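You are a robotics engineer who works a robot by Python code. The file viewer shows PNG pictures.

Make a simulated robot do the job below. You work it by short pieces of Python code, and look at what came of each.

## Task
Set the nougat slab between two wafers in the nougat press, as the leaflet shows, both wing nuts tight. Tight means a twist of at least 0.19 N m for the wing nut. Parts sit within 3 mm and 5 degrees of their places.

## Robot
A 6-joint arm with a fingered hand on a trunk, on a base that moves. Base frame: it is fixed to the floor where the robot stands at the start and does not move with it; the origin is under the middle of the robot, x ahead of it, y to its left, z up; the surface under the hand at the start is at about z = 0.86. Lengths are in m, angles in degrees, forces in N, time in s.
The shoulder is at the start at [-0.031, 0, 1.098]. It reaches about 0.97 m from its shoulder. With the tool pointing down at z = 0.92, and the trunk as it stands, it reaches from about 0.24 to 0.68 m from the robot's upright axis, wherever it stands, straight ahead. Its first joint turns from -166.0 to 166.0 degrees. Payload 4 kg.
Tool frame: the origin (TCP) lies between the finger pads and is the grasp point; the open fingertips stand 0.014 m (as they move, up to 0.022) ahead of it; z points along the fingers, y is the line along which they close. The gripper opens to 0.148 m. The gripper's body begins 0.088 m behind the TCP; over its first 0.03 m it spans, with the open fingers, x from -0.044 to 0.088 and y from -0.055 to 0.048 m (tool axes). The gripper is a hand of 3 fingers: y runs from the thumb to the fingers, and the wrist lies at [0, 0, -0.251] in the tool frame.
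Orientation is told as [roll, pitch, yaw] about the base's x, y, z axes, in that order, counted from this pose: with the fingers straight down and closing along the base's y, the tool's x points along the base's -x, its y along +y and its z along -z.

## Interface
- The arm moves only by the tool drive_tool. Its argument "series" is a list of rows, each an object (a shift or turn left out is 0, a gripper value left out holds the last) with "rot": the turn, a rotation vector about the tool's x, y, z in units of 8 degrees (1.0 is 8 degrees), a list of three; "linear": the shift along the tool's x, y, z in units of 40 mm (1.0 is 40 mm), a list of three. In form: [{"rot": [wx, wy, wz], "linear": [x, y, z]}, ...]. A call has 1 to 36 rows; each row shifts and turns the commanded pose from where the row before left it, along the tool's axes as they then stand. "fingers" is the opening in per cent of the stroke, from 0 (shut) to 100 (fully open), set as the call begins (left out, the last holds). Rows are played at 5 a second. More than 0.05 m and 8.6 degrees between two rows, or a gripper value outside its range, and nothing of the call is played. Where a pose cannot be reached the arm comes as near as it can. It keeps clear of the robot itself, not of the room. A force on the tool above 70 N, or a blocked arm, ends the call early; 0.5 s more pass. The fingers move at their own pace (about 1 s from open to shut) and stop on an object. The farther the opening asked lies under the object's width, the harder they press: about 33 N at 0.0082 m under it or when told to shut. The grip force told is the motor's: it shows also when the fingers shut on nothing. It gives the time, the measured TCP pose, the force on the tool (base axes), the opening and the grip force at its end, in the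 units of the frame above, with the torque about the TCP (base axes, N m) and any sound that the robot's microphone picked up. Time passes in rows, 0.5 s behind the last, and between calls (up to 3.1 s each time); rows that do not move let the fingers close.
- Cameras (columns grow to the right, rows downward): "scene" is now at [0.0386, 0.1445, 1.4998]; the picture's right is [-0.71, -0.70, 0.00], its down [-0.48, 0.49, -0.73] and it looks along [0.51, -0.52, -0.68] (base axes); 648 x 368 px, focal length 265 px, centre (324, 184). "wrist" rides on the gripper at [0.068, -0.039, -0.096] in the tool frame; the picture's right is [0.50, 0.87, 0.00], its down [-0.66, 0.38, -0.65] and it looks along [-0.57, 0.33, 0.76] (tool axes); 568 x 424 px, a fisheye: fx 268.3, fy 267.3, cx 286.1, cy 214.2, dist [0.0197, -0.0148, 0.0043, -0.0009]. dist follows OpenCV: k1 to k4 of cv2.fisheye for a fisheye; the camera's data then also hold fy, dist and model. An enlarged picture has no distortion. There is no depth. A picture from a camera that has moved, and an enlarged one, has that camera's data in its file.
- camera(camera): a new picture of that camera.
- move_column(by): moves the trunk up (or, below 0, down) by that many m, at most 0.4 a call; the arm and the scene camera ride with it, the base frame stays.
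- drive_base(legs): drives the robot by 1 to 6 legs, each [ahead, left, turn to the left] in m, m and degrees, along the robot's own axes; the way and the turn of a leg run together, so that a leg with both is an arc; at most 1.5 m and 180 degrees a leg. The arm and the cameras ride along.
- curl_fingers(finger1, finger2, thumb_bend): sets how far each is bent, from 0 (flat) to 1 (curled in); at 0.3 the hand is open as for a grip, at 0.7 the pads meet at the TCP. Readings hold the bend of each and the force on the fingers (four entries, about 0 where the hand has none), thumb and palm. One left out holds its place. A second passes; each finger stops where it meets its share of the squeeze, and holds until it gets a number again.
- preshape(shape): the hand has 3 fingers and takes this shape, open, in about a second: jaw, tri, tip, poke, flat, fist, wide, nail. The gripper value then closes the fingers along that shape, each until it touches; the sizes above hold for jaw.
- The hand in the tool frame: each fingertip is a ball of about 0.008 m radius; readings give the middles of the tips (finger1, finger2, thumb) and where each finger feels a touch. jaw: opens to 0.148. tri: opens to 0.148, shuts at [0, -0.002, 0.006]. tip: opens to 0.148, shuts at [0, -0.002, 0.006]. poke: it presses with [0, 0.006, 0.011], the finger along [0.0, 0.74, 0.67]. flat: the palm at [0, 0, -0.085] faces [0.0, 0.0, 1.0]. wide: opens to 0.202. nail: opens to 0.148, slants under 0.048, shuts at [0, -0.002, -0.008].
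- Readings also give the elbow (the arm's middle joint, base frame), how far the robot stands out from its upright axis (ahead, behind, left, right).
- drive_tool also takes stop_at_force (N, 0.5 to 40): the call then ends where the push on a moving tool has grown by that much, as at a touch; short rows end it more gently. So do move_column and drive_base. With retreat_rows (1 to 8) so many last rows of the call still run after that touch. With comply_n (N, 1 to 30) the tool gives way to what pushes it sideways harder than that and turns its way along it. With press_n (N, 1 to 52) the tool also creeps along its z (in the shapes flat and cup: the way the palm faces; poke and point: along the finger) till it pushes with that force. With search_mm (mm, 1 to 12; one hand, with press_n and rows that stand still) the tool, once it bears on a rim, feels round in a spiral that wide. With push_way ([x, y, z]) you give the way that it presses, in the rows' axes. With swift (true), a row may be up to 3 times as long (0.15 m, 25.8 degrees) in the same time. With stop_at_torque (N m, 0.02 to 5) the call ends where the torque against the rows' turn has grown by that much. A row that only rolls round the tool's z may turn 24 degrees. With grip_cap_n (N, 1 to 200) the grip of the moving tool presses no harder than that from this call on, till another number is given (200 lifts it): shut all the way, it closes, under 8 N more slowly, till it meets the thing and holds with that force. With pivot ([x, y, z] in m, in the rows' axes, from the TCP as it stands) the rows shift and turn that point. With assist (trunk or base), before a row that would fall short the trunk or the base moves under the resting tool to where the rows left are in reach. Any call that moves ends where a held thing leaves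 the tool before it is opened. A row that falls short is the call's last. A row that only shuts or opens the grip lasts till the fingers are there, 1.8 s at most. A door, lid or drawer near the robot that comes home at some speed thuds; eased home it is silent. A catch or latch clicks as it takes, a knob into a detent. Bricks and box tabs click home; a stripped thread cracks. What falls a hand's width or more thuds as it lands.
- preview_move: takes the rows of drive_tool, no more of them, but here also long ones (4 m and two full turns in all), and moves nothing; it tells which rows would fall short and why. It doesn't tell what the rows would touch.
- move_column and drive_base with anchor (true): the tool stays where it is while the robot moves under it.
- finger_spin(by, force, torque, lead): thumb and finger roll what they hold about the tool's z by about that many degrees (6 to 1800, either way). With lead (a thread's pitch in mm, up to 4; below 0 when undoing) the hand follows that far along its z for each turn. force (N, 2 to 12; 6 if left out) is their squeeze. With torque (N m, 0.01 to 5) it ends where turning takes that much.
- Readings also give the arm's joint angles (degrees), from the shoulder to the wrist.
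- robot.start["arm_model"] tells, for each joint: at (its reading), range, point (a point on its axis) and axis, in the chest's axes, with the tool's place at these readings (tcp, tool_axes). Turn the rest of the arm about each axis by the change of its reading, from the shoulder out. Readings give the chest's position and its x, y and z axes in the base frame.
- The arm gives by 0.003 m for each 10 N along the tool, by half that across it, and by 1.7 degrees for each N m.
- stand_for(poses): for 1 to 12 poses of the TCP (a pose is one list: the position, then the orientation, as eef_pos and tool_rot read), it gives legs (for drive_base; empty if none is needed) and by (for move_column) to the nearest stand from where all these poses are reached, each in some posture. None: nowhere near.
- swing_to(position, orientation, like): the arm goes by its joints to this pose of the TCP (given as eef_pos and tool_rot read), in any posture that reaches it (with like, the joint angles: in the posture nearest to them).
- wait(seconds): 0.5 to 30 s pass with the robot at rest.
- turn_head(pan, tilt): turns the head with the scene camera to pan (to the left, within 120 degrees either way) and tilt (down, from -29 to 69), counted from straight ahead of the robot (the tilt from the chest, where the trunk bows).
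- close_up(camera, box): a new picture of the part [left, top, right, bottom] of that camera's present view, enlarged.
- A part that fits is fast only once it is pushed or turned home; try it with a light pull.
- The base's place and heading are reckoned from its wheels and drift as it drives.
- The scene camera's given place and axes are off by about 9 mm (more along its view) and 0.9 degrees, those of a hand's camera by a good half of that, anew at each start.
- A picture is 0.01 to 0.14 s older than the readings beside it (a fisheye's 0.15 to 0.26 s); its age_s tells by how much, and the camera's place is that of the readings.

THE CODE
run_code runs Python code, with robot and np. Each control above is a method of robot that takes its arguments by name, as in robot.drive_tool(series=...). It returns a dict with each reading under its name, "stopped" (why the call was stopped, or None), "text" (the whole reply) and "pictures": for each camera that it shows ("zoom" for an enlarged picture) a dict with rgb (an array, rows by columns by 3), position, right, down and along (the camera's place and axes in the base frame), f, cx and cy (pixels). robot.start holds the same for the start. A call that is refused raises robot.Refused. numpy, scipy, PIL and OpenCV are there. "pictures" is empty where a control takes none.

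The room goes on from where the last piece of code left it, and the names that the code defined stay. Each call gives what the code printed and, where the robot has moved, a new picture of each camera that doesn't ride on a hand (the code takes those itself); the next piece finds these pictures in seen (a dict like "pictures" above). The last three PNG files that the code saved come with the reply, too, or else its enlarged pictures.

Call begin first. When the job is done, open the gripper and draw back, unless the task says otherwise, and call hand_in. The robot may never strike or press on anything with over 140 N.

Request:
begin()

```text
The code runs in /workdir/runs/start0.
time_s: 0.0
eef_pos: [0.3405, 0.0534, 1.1666]
tool_rot: [0.0, -0.1, 0.0]
ft_force: [1.1, -0.1, -0.8]
torque: [-0.01, -0.03, 0.01]
width: 0.1481
finger_force: 0.0
shape: jaw
bend: [0.3, 0.3, 0.3]
finger forces: [0.0, 0.0, 0.1, 0.0, 0.0, 0.0]
fingertips: [[0.0711, 0.0405, 0.0062], [-0.0704, 0.0414, 0.0057], [-0.0001, -0.0813, 0.0063]]
joint angles: [-9.7, -9.5, 0.0, 106.4, -1.6, 74.4, -80.0]
elbow: [0.0023, -0.003, 1.4743]
trunk travel left (down, up): [-0.25, 0.067]
robot x, y, heading: [-0.0028, -0.0013, 0.2]
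stands out: [0.424, 0.293, 0.359, 0.26]
chest position: [-0.06, -0.0006, 1.1022]
chest axes: [[0.988, 0.0, -0.1542], [0.0, 1.0, 0.0], [0.1542, 0.0, 0.988]]
head pan, tilt: [-45.3, 43.1]
at 0 s; pictures: scene
```

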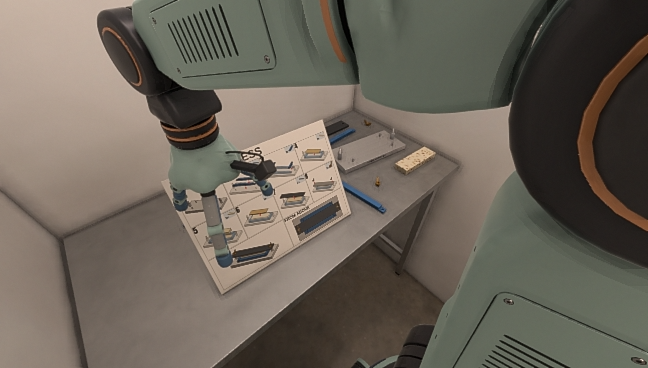

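```python
from PIL import Image
import json
print(robot.start.keys())
print(robot.start['arm_model'])
def save(p,name,scale=1):
    im=Image.fromarray(np.asarray(p['rgb']).astype('uint8'))
    if scale!=1: im=im.resize((int(im.width*scale),int(im.height*scale)),Image.LANCZOS)
    im.save(name)
r=robot.close_up(camera='scene',box=[150,110,370,300]); save(r['pictures']['zoom'],'a.png')
print({k:v for k,v in r['pictures']['zoom'].items() if k!='rgb'}, r['pictures']['zoom']['rgb'].shape)
r=robot.close_up(camera='scene',box=[310,100,470,230]); save(r['pictures']['zoom'],'b.png')
r=robot.camera(camera='wrist'); save(r['pictures']['wrist'],'c.png',2)
print({k:v for k,v in r['pictures']['wrist'].items() if k!='rgb'})
print(r['text'])
```

```text
dict_keys(['stopped', 'text', 'time_s', 'eef_pos', 'tool_rot', 'ft_force', 'torque', 'width', 'finger_force', 'shape', 'bend', 'finger forces', 'fingertips', 'joint angles', 'elbow', 'trunk travel left (down, up)', 'robot x, y, heading', 'stands out', 'chest position', 'chest axes', 'head pan, tilt', 'pictures', 'arm_model'])
{'at': [-9.71, -9.53, 0.0, 106.43, -1.55, 74.36, -79.99], 'range': [[-164.0, 164.0], [-84.0, 118.0], [0.0, 0.0], [2.0, 147.0], [-164.0, 164.0], [-115.0, 115.0], [-172.0, 172.0]], 'point': [[0.03, 0.0, -0.1675], [0.03, 0.0, 0.0], [0.0117, -0.0031, 0.1108], [0.0058, -0.0041, 0.3755], [0.1186, 0.0152, 0.4], [0.3485, 0.0545, 0.3718], [0.3593, 0.0545, 0.3026]], 'axis': [[0.0, 0.0, -1.0], [-0.1686, 0.9857, 0.0], [0.0, 0.0, 0.0], [-0.1686, 0.9857, 0.0], [0.9785, 0.1674, -0.1201], [-0.1718, 0.9848, -0.0269], [0.1543, -0.0001, -0.988]], 'slides': [False, False, False, False, False, False, False], 'tcp': [0.3872, 0.0545, 0.1241], 'tool_axes': [[-0.988, -0.0001, -0.1543], [-0.0001, 1.0, -0.0001], [0.1543, -0.0001, -0.988]]}
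{'position': array([0.0386, 0.1445, 1.4998]), 'right': array([-0.7105, -0.7037,  0.    ]), 'down': array([-0.4809,  0.4855, -0.7301]), 'along': array([ 0.5138, -0.5187, -0.6834]), 'f': 512.5, 'cx': 448.0, 'cy': 143.3, 'age_s': 0.042} (368, 648, 3)
{'position': array([0.2743, 0.0152, 1.2598]), 'right': array([-4.995e-01,  8.663e-01,  7.000e-04]), 'down': array([0.6554, 0.3774, 0.6542]), 'along': array([ 0.5665,  0.3272, -0.7563]), 'f': 268.3, 'cx': 286.1, 'cy': 214.2, 'fy': 267.3, 'dist': array([ 0.0197, -0.0148,  0.0043, -0.0009]), 'model': 'fisheye', 'age_s': 0.223}
taken
at 0 s; pictures: a.png, b.png, c.png
```

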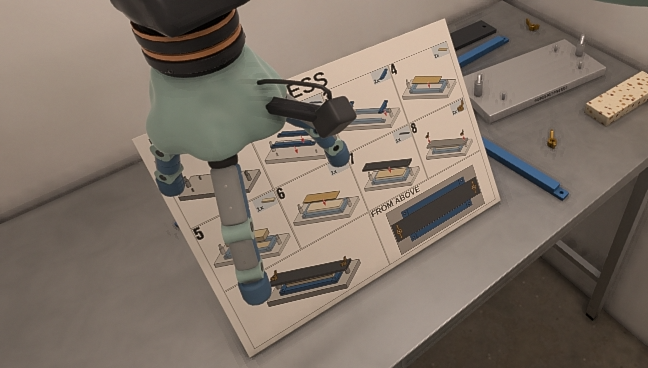

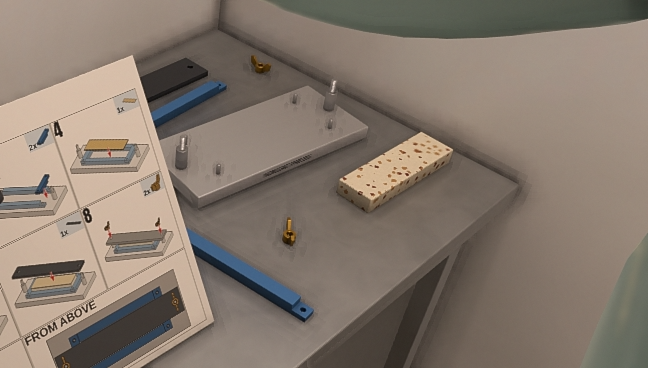

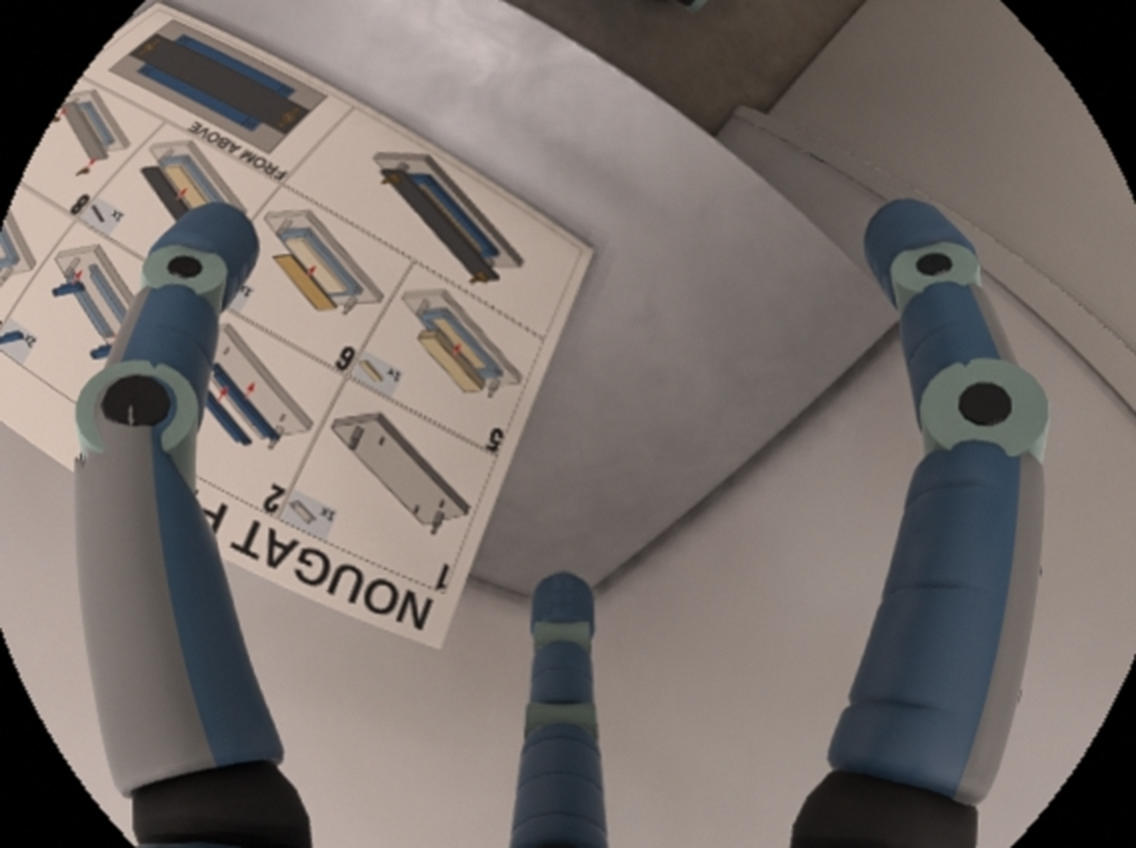

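```python
import cv2
from scipy.spatial.transform import Rotation as Rot
R0=np.diag([-1.,1,-1])
def Rof(rpy): return Rot.from_euler('xyz',rpy,degrees=True).as_matrix()@R0
def rpyof(R): return Rot.from_matrix(R@R0.T).as_euler('xyz',degrees=True)
S={'r':robot.start}
def upd(r):
    if 'eef_pos' in r: S['r']=r
    return r
def pose():
    r=S['r']; return np.array(r['eef_pos'],float),Rof(r['tool_rot'])
def brief(r=None):
    r=r or S['r']
    print('t',r['time_s'],'pos',r['eef_pos'],'rot',r['tool_rot'],'F',r['ft_force'],'T',r['torque'],'w',r['width'],'ff',r['finger_force'],'stop',r['stopped'])
def rows_to(p1,R1,p0=None,Rs=None,step=0.03,rstep=7.0,n=None):
    if p0 is None: p0,Rs=pose()
    p1=np.array(p1,float)
    rv=Rot.from_matrix(Rs.T@R1).as_rotvec()
    if n is None: n=max(1,int(np.ceil(np.linalg.norm(p1-p0)/step)),int(np.ceil(np.degrees(np.linalg.norm(rv))/rstep)))
    rows=[];Rc=Rs
    dR=Rot.from_rotvec(rv/n).as_matrix()
    for i in range(n):
        rows.append({'rot':(np.degrees(rv/n)/8).tolist(),'linear':(Rc.T@((p1-p0)/n)/0.04).tolist()})
        Rc=Rc@dR
    return rows
def ray(c,u,v):
    if c.get('model')=='fisheye':
        K=np.array([[c['f'],0,c['cx']],[0,c['fy'],c['cy']],[0,0,1]])
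        x,y=cv2.fisheye.undistortPoints(np.array([[[u,v]]],float),K,np.array(c['dist'],float))[0,0]
    else:
        x,y=(u-c['cx'])/c['f'],(v-c['cy'])/c.get('fy',c['f'])
    d=np.array(c['along'])+x*np.array(c['right'])+y*np.array(c['down'])
    return np.array(c['position'],float),d/np.linalg.norm(d)
def hit(c,u,v,z):
    o,d=ray(c,u,v); return o+d*(z-o[2])/d[2]
def proj(c,P):
    P=np.atleast_2d(P)-np.array(c['position'])
    X=np.stack([P@np.array(c['right']),P@np.array(c['down']),P@np.array(c['along'])],1)
    if c.get('model')=='fisheye':
        r=np.hypot(X[:,0],X[:,1])+1e-12; th=np.arctan2(r,X[:,2]); k=c['dist']
        td=th*(1+k[0]*th**2+k[1]*th**4+k[2]*th**6+k[3]*th**8)
        return np.stack([c['f']*td*X[:,0]/r+c['cx'],c['fy']*td*X[:,1]/r+c['cy']],1)
    return np.stack([c['f']*X[:,0]/X[:,2]+c['cx'],c.get('fy',c['f'])*X[:,1]/X[:,2]+c['cy']],1)
c=robot.start['pictures']['scene']
for n,(u,v) in dict(base=(370,150),slab=(415,160),corner=(459,167),far=(355,111),leafBL=(222,294),leafBR=(352,214),bar=(383,211),tl=(63,238),edge=(213,366)).items(): print(n,hit(c,u,v,0.86).round(3))
r=upd(robot.drive_tool(series=rows_to([0.33,0.25,1.22],Rof([0,0,0]))));brief()
print(r['pictures'].keys())
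r=robot.close_up(camera='scene',box=[150,110,370,300]); save(r['pictures']['zoom'],'a.png',2)
```

```text
base [ 0.529 -0.619  0.86 ]
slab [ 0.363 -0.69   0.86 ]
corner [ 0.222 -0.769  0.86 ]
far [ 0.786 -0.831  0.86 ]
leafBL [0.42  0.115 0.86 ]
leafBR [ 0.359 -0.305  0.86 ]
bar [ 0.297 -0.384  0.86 ]
tl [0.897 0.355 0.86 ]
edge [0.298 0.204 0.86 ]
t 2.0 pos [0.3304, 0.251, 1.2183] rot [-0.1, -0.1, 0.0] F [-0.7, 0.0, 0.5] T [0.0, 0.0, 0.01] w 0.1481 ff 0.1 stop None
dict_keys([])
at 2 s; pictures: scene, a.png
```

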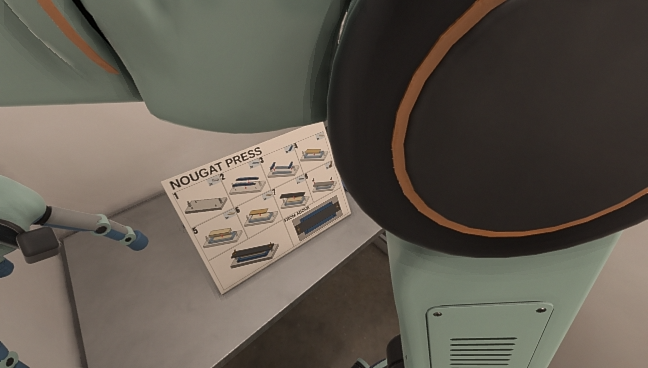

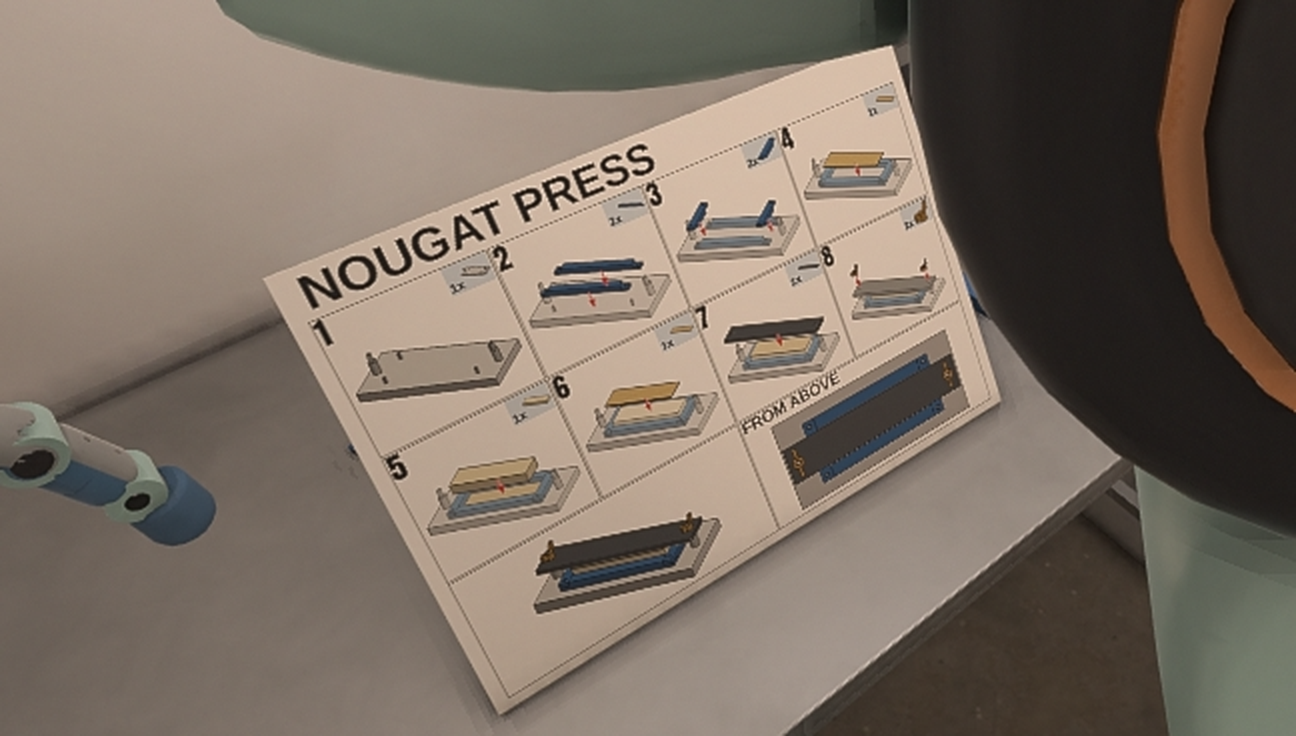

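```python
r=robot.close_up(camera='scene',box=[180,160,290,222]); save(r['pictures']['zoom'],'a.png',2)
r=robot.close_up(camera='scene',box=[245,135,355,197]); save(r['pictures']['zoom'],'b.png',2)
r=robot.close_up(camera='scene',box=[245,180,355,242]); save(r['pictures']['zoom'],'c.png',2)
```

```text
at 2 s; pictures: a.png, b.png, c.png
```

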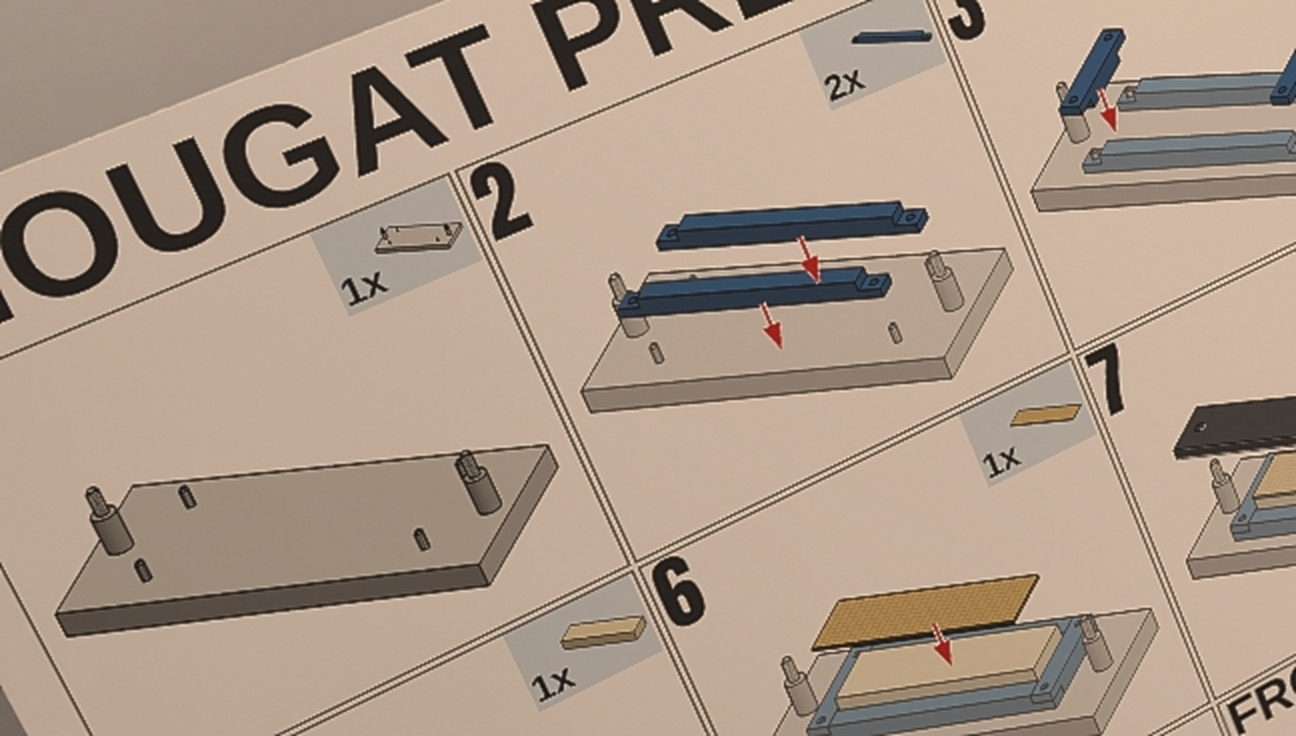

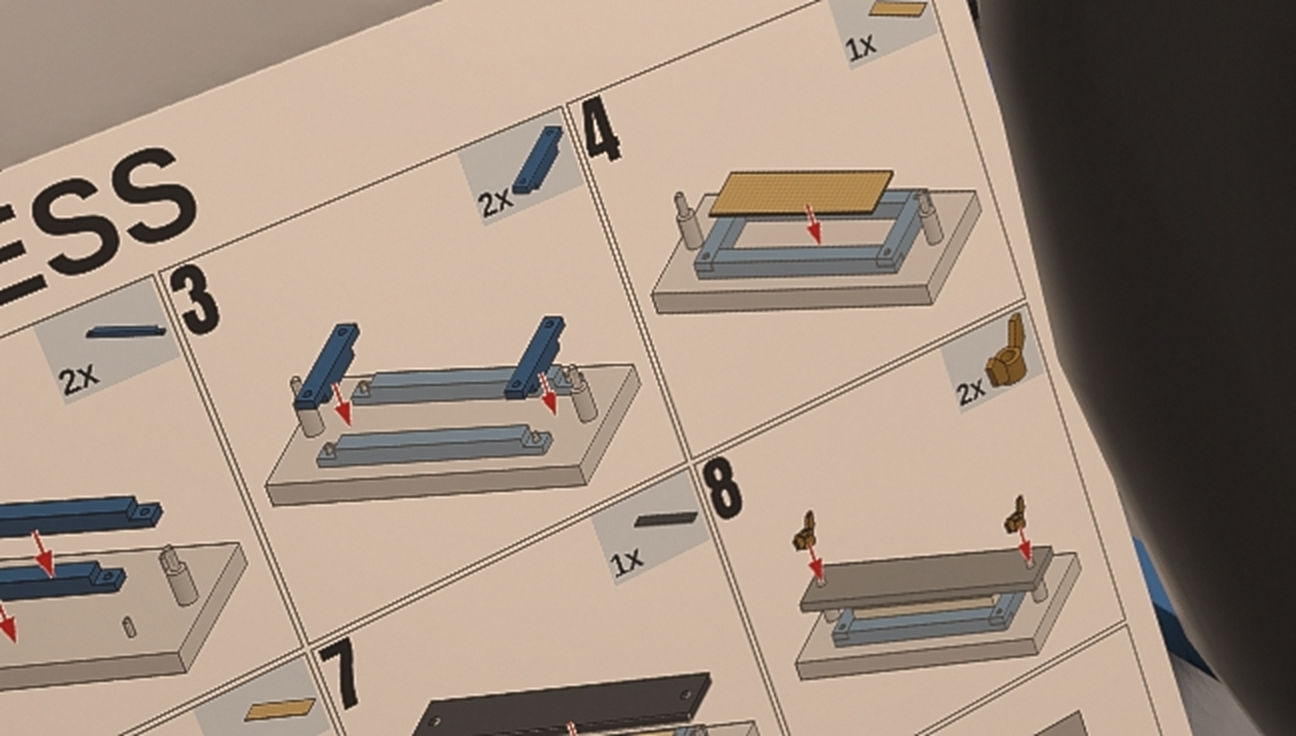

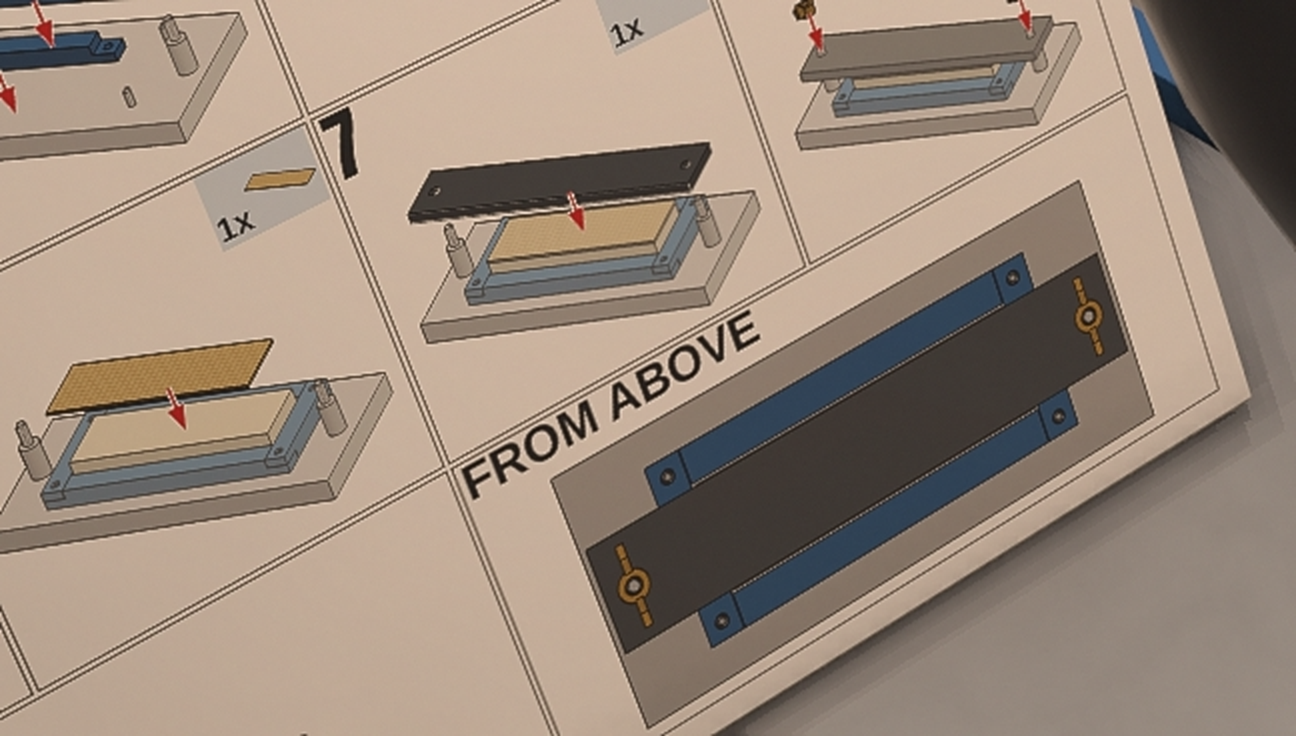

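```python
r=upd(robot.drive_tool(series=rows_to([0.30,-0.15,1.25],Rof([0,0,0]))));brief()
print(r['joint angles'],r['elbow'],r['stands out'])
ims=[]
for pan,tilt in [(-45,43),(-90,50),(0,40),(70,45)]:
    r=upd(robot.turn_head(pan=pan,tilt=tilt))
    c=robot.camera(camera='scene')['pictures']['scene']; ims.append(c); print(c['position'])
Image.fromarray(np.vstack([np.hstack([ims[0]['rgb'],ims[1]['rgb']]),np.hstack([ims[2]['rgb'],ims[3]['rgb']])])).save('a.png')
r=robot.camera(camera='wrist'); save(r['pictures']['wrist'],'c.png',2)
```

```text
t 5.4 pos [0.2998, -0.1487, 1.2504] rot [0.3, 0.3, 0.1] F [-0.5, 0.6, 0.0] T [-0.03, 0.03, -0.01] w 0.1481 ff 0.0 stop None
[29.4, -11.0, 0.0, 95.0, 4.4, 88.6, -119.3] [-0.0035, 0.018, 1.4742] [0.383, 0.293, 0.36, 0.26]
[0.0388 0.1448 1.4998]
[-0.0261  0.1248  1.4891]
[0.0686 0.2101 1.5049]
[0.0046 0.295  1.4969]
at 12 s; pictures: scene, a.png, c.png
```

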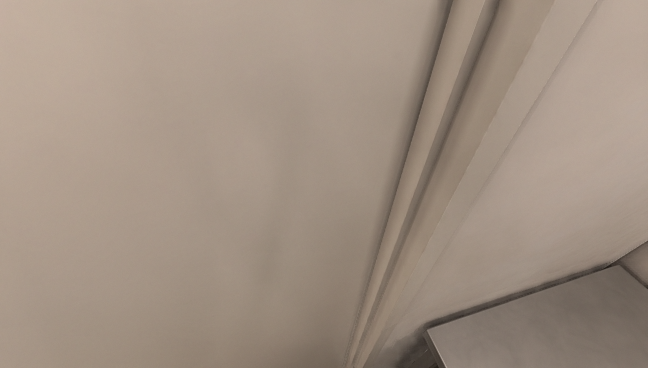

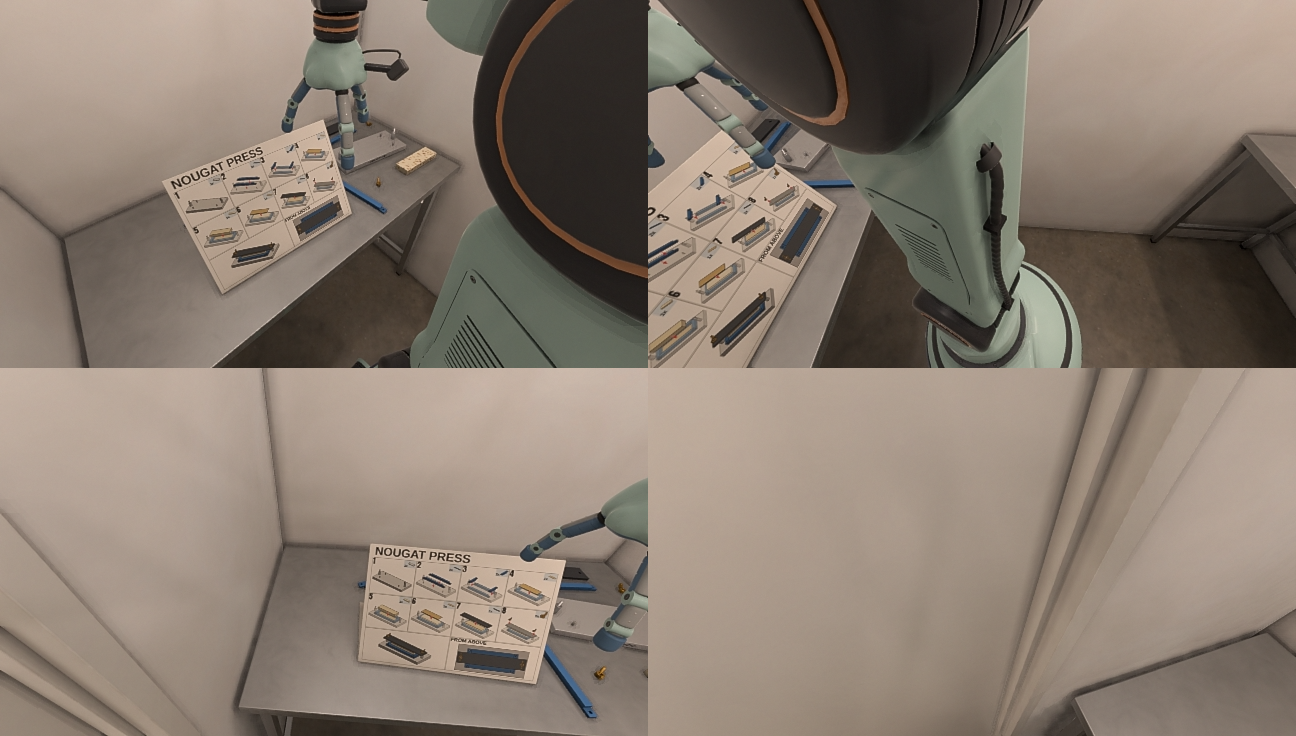

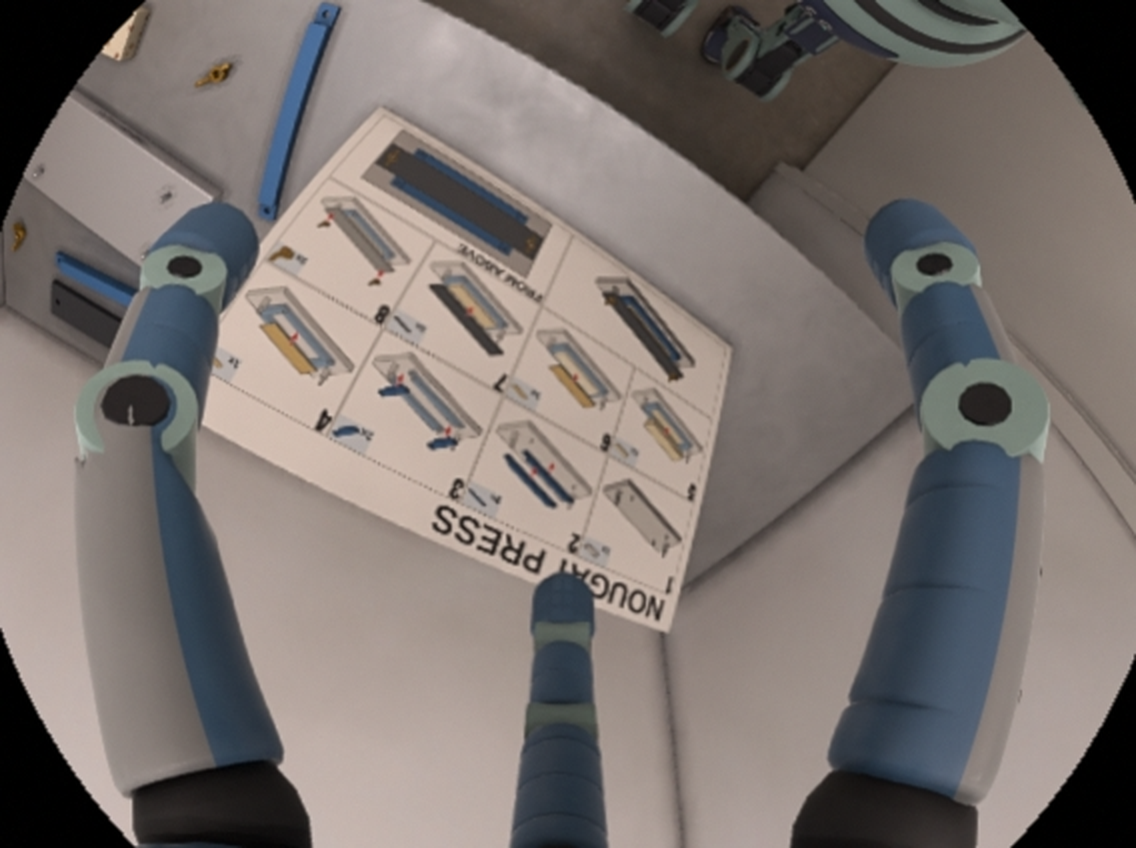

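```python
def tri(obs):
    A=np.zeros((3,3));b=np.zeros(3)
    for c,u,v in obs:
        o,d=ray(c,u,v);M=np.eye(3)-np.outer(d,d);A+=M;b+=M@o
    P=np.linalg.solve(A,b)
    return P,[ (proj(c,P)[0]-[u,v]).round(1) for c,u,v in obs]
cw=r['pictures']['wrist']
print(tri([(ims[0],163,181),(ims[2],371,176),(cw,669/2,631/2)]))
print(tri([(ims[0],323,120),(ims[2],566,192),(cw,200/2,428/2)]))
print(tri([(ims[0],222,294),(ims[2],359,292),(cw,732/2,348/2)]))
print(tri([(ims[0],352,214),(ims[2],537,316),(cw,383/2,107/2)]))
print(tri([(ims[0],383,211),(ims[2],592,347),(cw,329/2,8/2)]))
for uv in [(1025-648,227),(1152-648,241),(1290-648,300)]: print(hit(ims[1],*uv,0))
print(hit(ims[1],1245-648,135,0.86))
print(hit(ims[0],397,273,0),hit(ims[0],445,300,0))
upd(robot.turn_head(pan=-20,tilt=45))
```

```text
(array([0.55751511, 0.09745545, 1.12591306]), [array([-0.3,  2.9]), array([ 1.5, -2. ]), array([-0.1,  0.1])])
(array([ 0.47594296, -0.28681802,  1.15008602]), [array([-0.8,  0.7]), array([ 1.9, -2.7]), array([ 1.7, -4.1])])
(array([0.41145685, 0.11806174, 0.85946182]), [array([1.3, 2.9]), array([ 1.1, -0.7]), array([-0.6,  2.7])])
(array([ 0.36043637, -0.31236175,  0.84470637]), [array([1.6, 1.7]), array([ 0.7, -1.6]), array([0.2, 2.5])])
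(array([ 0.29481968, -0.39930333,  0.84126069]), [array([3.2, 1.8]), array([ 1.3, -2.3]), array([1.4, 4.7])])
[-0.36686677 -0.76333024  0.        ]
[-1.14451328 -0.66485456  0.        ]
[-1.73319547 -0.31564647  0.        ]
[-1.02810536 -0.64085222  0.86      ]
[ 0.29380726 -0.74152588  0.        ] [ 0.00930286 -0.79340687  0.        ]
at 14 s; pictures: scene
```

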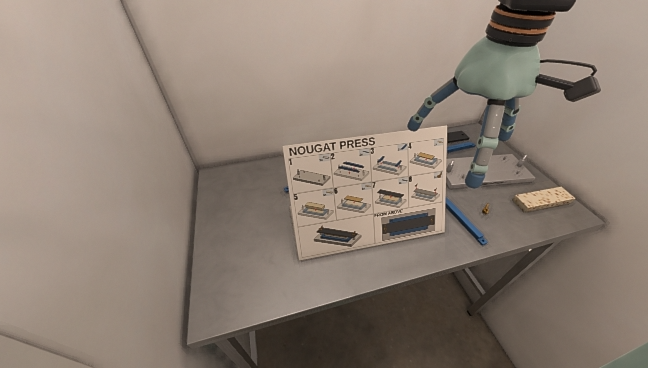

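```python
r=upd(robot.drive_base(legs=[[-0.04,-0.35,0]]));brief();print(r['robot x, y, heading'],r['stands out'])
r=robot.camera(camera='wrist'); save(r['pictures']['wrist'],'c.png',2)
```

```text
t 17.8 pos [0.2596, -0.4917, 1.2501] rot [0.1, 0.3, -0.2] F [-0.2, -0.1, -0.5] T [0.03, 0.0, 0.02] w 0.1481 ff 0.1 stop None
[-0.0378, -0.3384, 0.0] [0.383, 0.293, 0.356, 0.26]
at 18 s; pictures: scene, c.png
```

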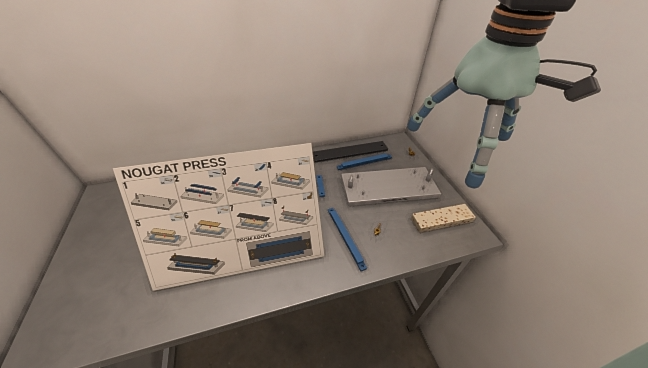

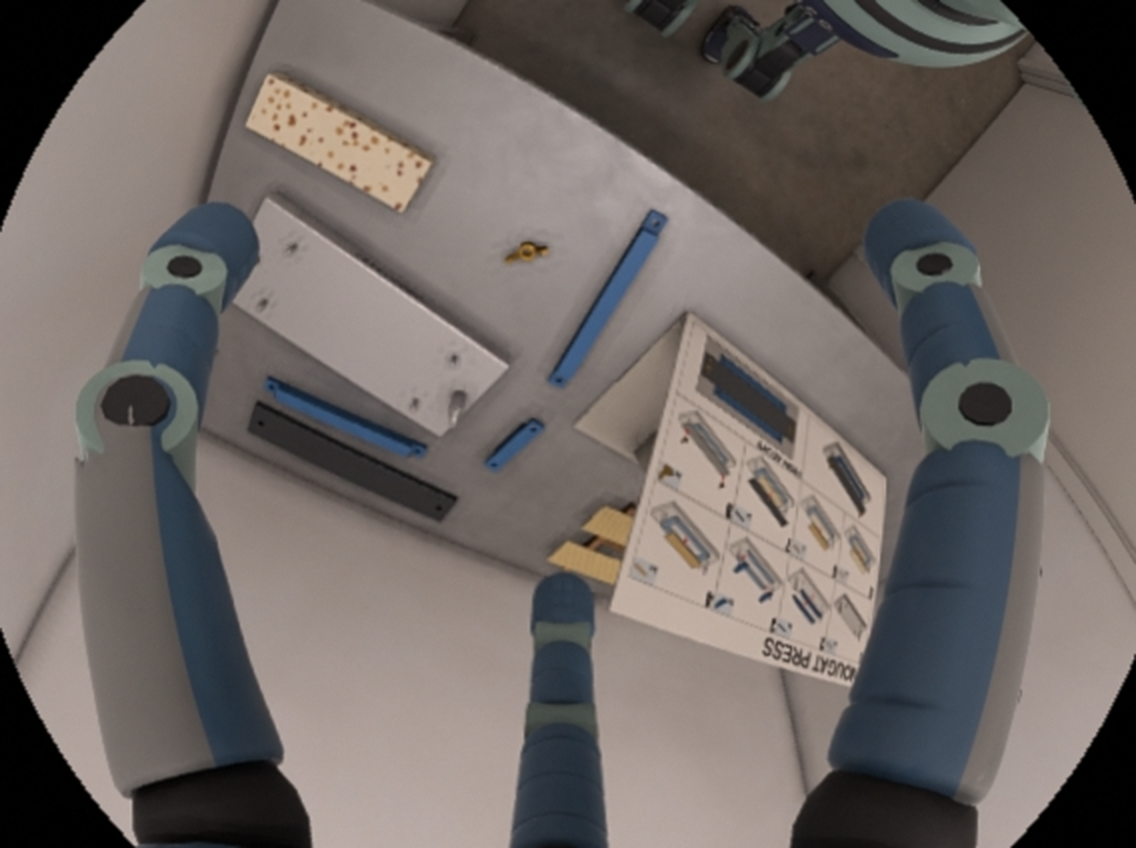

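```python
W=[]
def wshot(name=None,scale=2):
    c=robot.camera(camera='wrist')['pictures']['wrist']; c['tcp']=pose(); W.append(c)
    if name: save(c,name,scale)
    return c
def go(p,rpy,step=0.03,rstep=7,check=True,**kw):
    R1=Rof(rpy) if np.shape(rpy)==(3,) else rpy
    rows=rows_to(p,R1,step=step,rstep=rstep)
    while rows:
        r=upd(robot.drive_tool(series=rows[:36],**kw)); rows=rows[36:]
        if r['stopped']: break
    brief(r); return r
c0=r['pictures']['wrist'];W.append(c0)
print(robot.preview_move(series=rows_to([0.55,-0.45,1.25],Rof([0,0,0])))['text'])
r=go([0.55,-0.45,1.25],[0,0,0]); print(r['joint angles'],r['elbow'],r['chest position'])
wshot('a.png')
print(robot.preview_move(series=rows_to([0.58,-0.2,1.25],Rof([0,0,0])))['text'])
```

```text
would fall short: row 10 (row 10: joint 5 at its end (1 is at the shoulder); short by 0.029 m and 0.0 degrees; the last pose is in reach with the trunk moved by 0.05 m; with assist the robot looks for a place from which the rows are in reach)
fingertips at the last pose, as now bent (base frame): [[0.479, -0.407, 1.244], [0.621, -0.407, 1.244], [0.55, -0.53, 1.244]]
t 20.3 pos [0.5202, -0.4527, 1.2485] rot [-0.2, -0.1, -0.3] F [0.0, -0.4, 0.5] T [0.04, 0.02, 0.01] w 0.1481 ff 0.1 stop None
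[11.9, 40.1, 0.0, 15.6, 1.8, 115.5, -101.0] [0.2287, -0.3977, 1.3142] [-0.1004, -0.3393, 1.1026]
would fall short: row 2, 3, 4, 5, 6, 7, 8, 9 (row 2: joint 5 at its end (1 is at the shoulder); short by 0.019 m and 0.0 degrees; no clear posture reaches the last pose from here; it does with the base 0.2 m ahead and 0.0 to the left; it does with the tool turned by [0.0, -30.0, 0.0] degrees about the base axes; with assist the robot looks for a place from which the rows are in reach)
fingertips at the last pose, as now bent (base frame): [[0.51, -0.159, 1.246], [0.652, -0.158, 1.246], [0.581, -0.281, 1.245]]
at 20 s; pictures: scene, a.png
```

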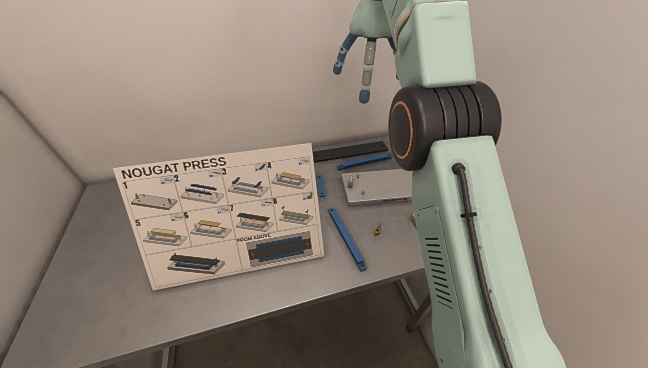

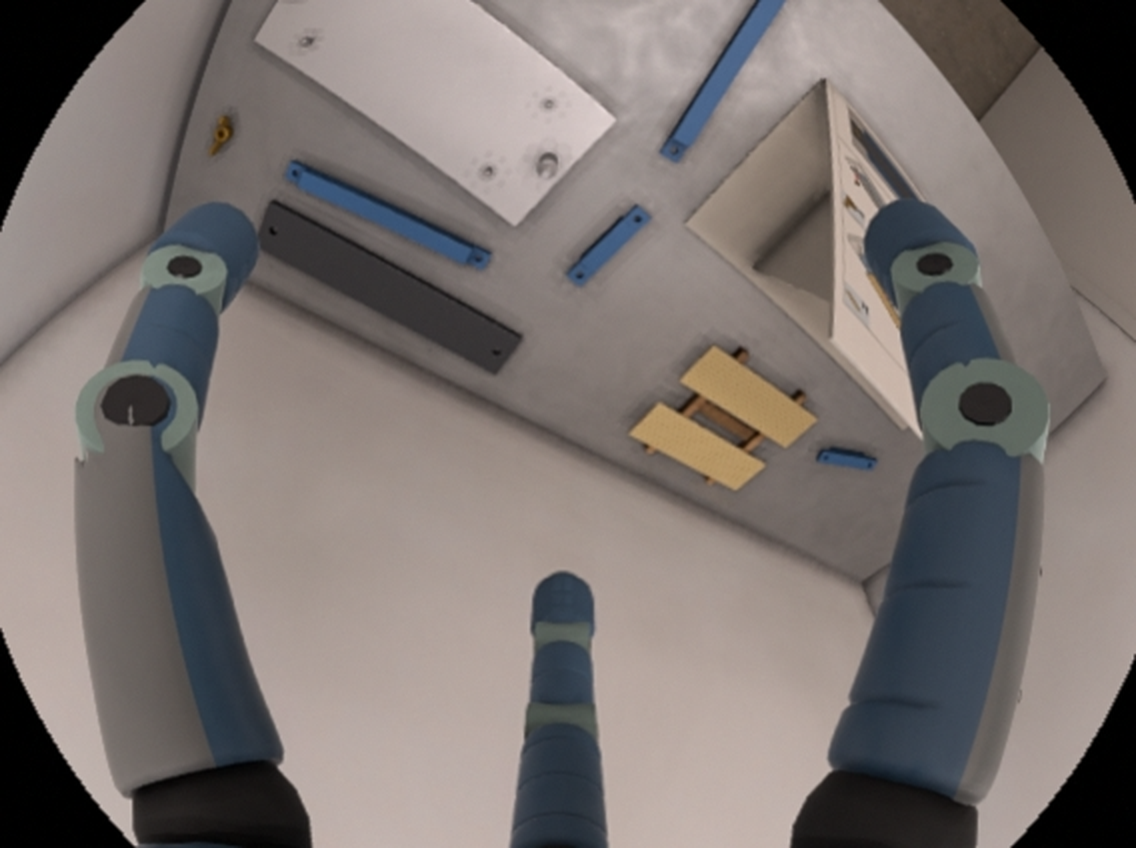

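```python
from PIL import ImageDraw
def ortho(c,x0,x1,y0,y1,z,res=0.001,grid=0.05,name=None):
    # picture: up = +x, left = +y
    xs=np.arange(x1,x0,-res); ys=np.arange(y1,y0,-res)
    X,Y=np.meshgrid(xs,ys,indexing='ij')
    uv=proj(c,np.stack([X.ravel(),Y.ravel(),np.full(X.size,z)],1)).astype('float32')
    im=cv2.remap(np.asarray(c['rgb']),uv[:,0].reshape(X.shape),uv[:,1].reshape(X.shape),cv2.INTER_CUBIC)
    I=Image.fromarray(im)
    if grid:
        d=ImageDraw.Draw(I)
        for x in np.arange(np.ceil(x0/grid)*grid,x1,grid):
            v=(x1-x)/res; d.line([(0,v),(8,v)],fill='red'); d.text((10,v-5),'%.3f'%x,fill='red')
            for y in np.arange(np.ceil(y0/grid)*grid,y1,grid):
                u=(y1-y)/res; d.line([(u-2,v),(u+2,v)],fill='red');d.line([(u,v-2),(u,v+2)],fill='red')
        for y in np.arange(np.ceil(y0/grid)*grid,y1,grid):
            u=(y1-y)/res; d.text((u-15,2),'%.3f'%y,fill='red')
    if name: I.save(name)
    return I
ortho(W[0],0.2,0.9,-0.9,0.3,0.86,name='a.png')
ortho(W[1],0.2,0.9,-0.9,0.3,0.86,name='b.png')
r=robot.close_up(camera='wrist',box=[300,160,450,260]); save(r['pictures']['zoom'],'c.png',2); print({k:v for k,v in r['pictures']['zoom'].items() if k!='rgb'})
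```

```text
{'position': array([ 0.4532, -0.4918,  1.3452]), 'right': array([-0.4973,  0.8676, -0.0051]), 'down': array([0.6549, 0.3793, 0.6537]), 'along': array([ 0.5691,  0.3218, -0.7568]), 'f': 867.4, 'cx': -45.0, 'cy': 300.0, 'age_s': 0.219}
at 20 s; pictures: a.png, b.png, c.png
```

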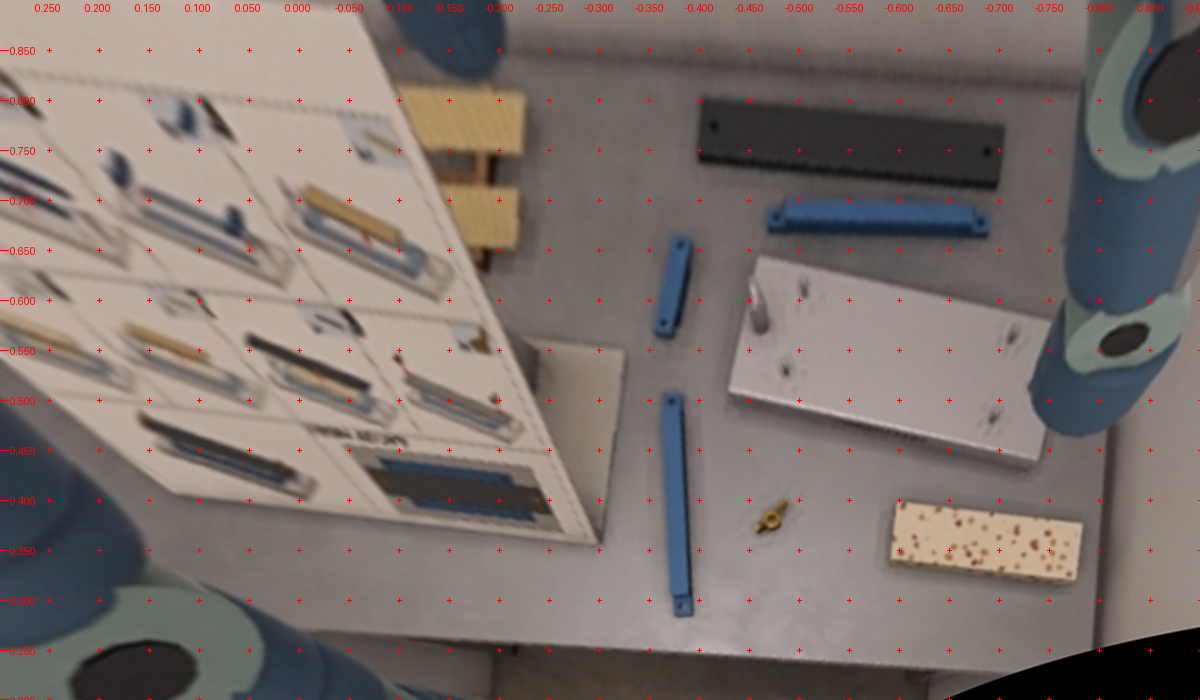

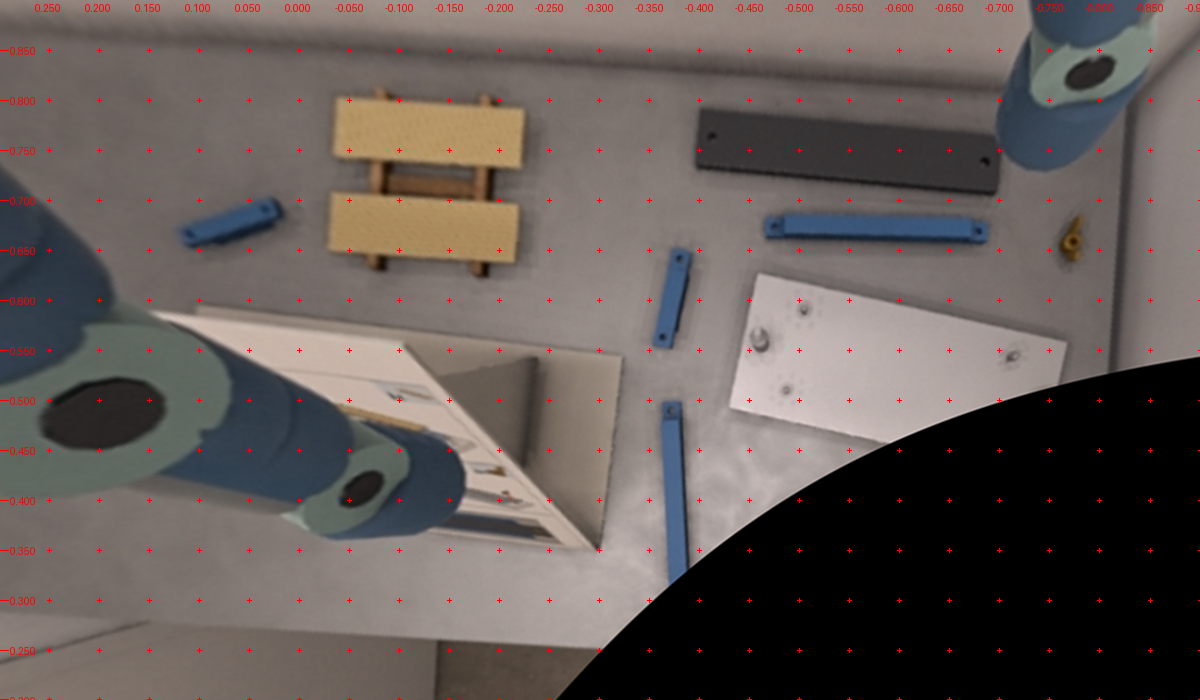

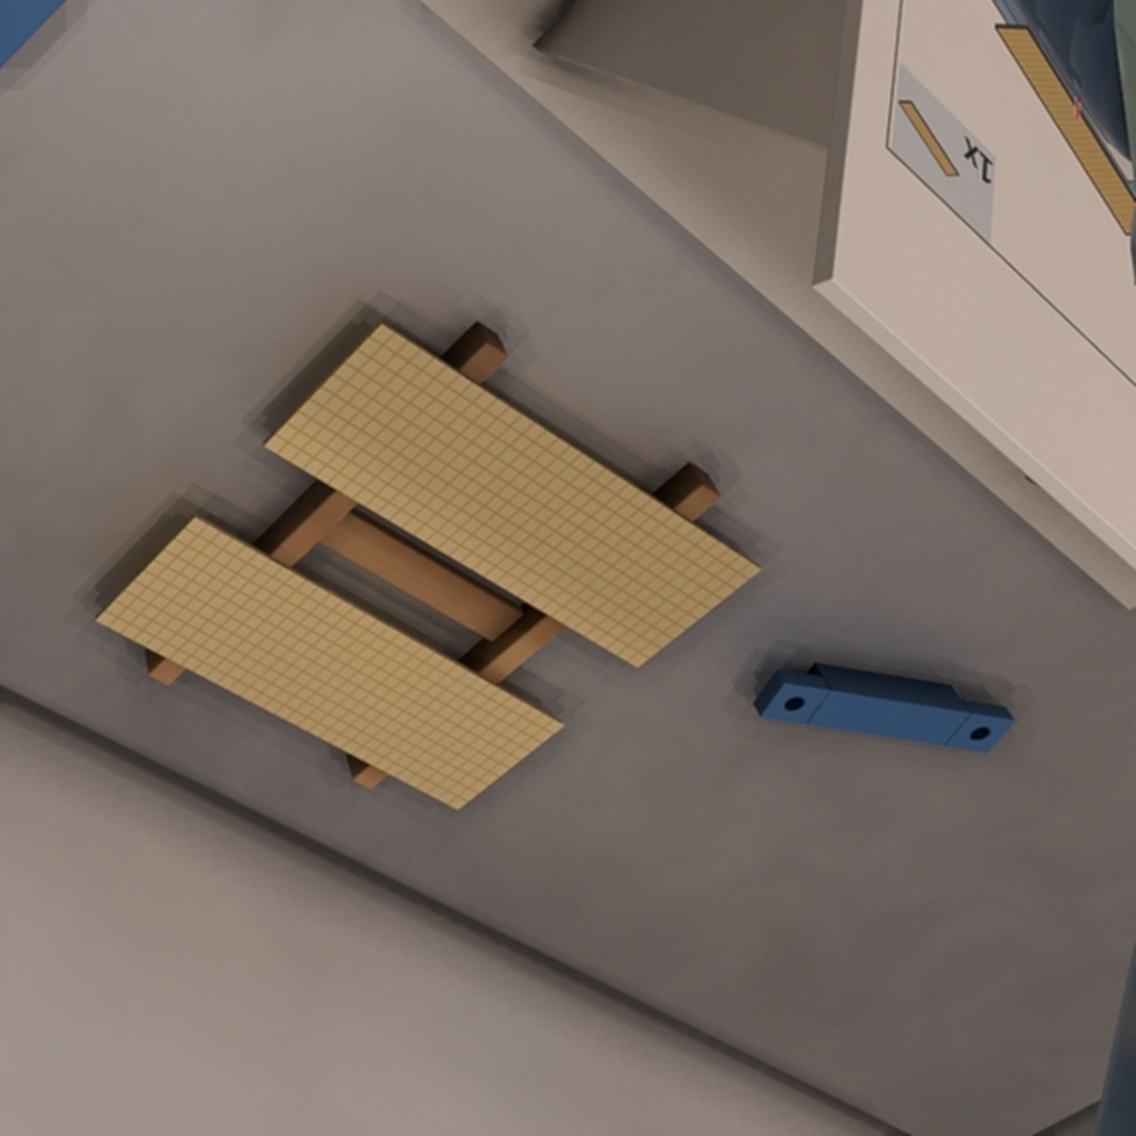

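```python
r=go([0.42,-0.45,1.22],[0,0,-100])
r=go([0.42,-0.45,1.22],[0,0,-205]); print(r['joint angles'])
wshot('a.png')
r=go([0.36,-0.52,1.22],[0,25,0][:0] or Rot.from_euler('z',-25,degrees=True).as_matrix()@Rot.from_euler('y',0,degrees=True).as_matrix()@Rof([0,0,-205])); print(r['joint angles'])
wshot('b.png')
```

```text
t 23.7 pos [0.4226, -0.4506, 1.2209] rot [0.0, 0.2, -99.6] F [0.1, 0.0, 0.4] T [0.05, 0.01, -0.01] w 0.1481 ff 0.1 stop None
t 27.2 pos [0.4187, -0.4506, 1.2183] rot [-0.1, 0.1, 155.1] F [0.5, -0.4, 0.1] T [0.0, -0.04, 0.0] w 0.1481 ff 0.2 stop None
[14.3, 10.0, 0.0, 72.9, 2.3, 88.4, 100.7]
t 28.4 pos [0.3596, -0.5184, 1.2191] rot [0.1, 0.2, 129.7] F [-0.7, -0.2, 0.1] T [-0.02, 0.02, -0.04] w 0.1481 ff 0.0 stop None
[25.6, 4.5, 0.0, 81.1, 3.7, 86.3, 114.6]
at 28 s; pictures: scene, a.png, b.png
```

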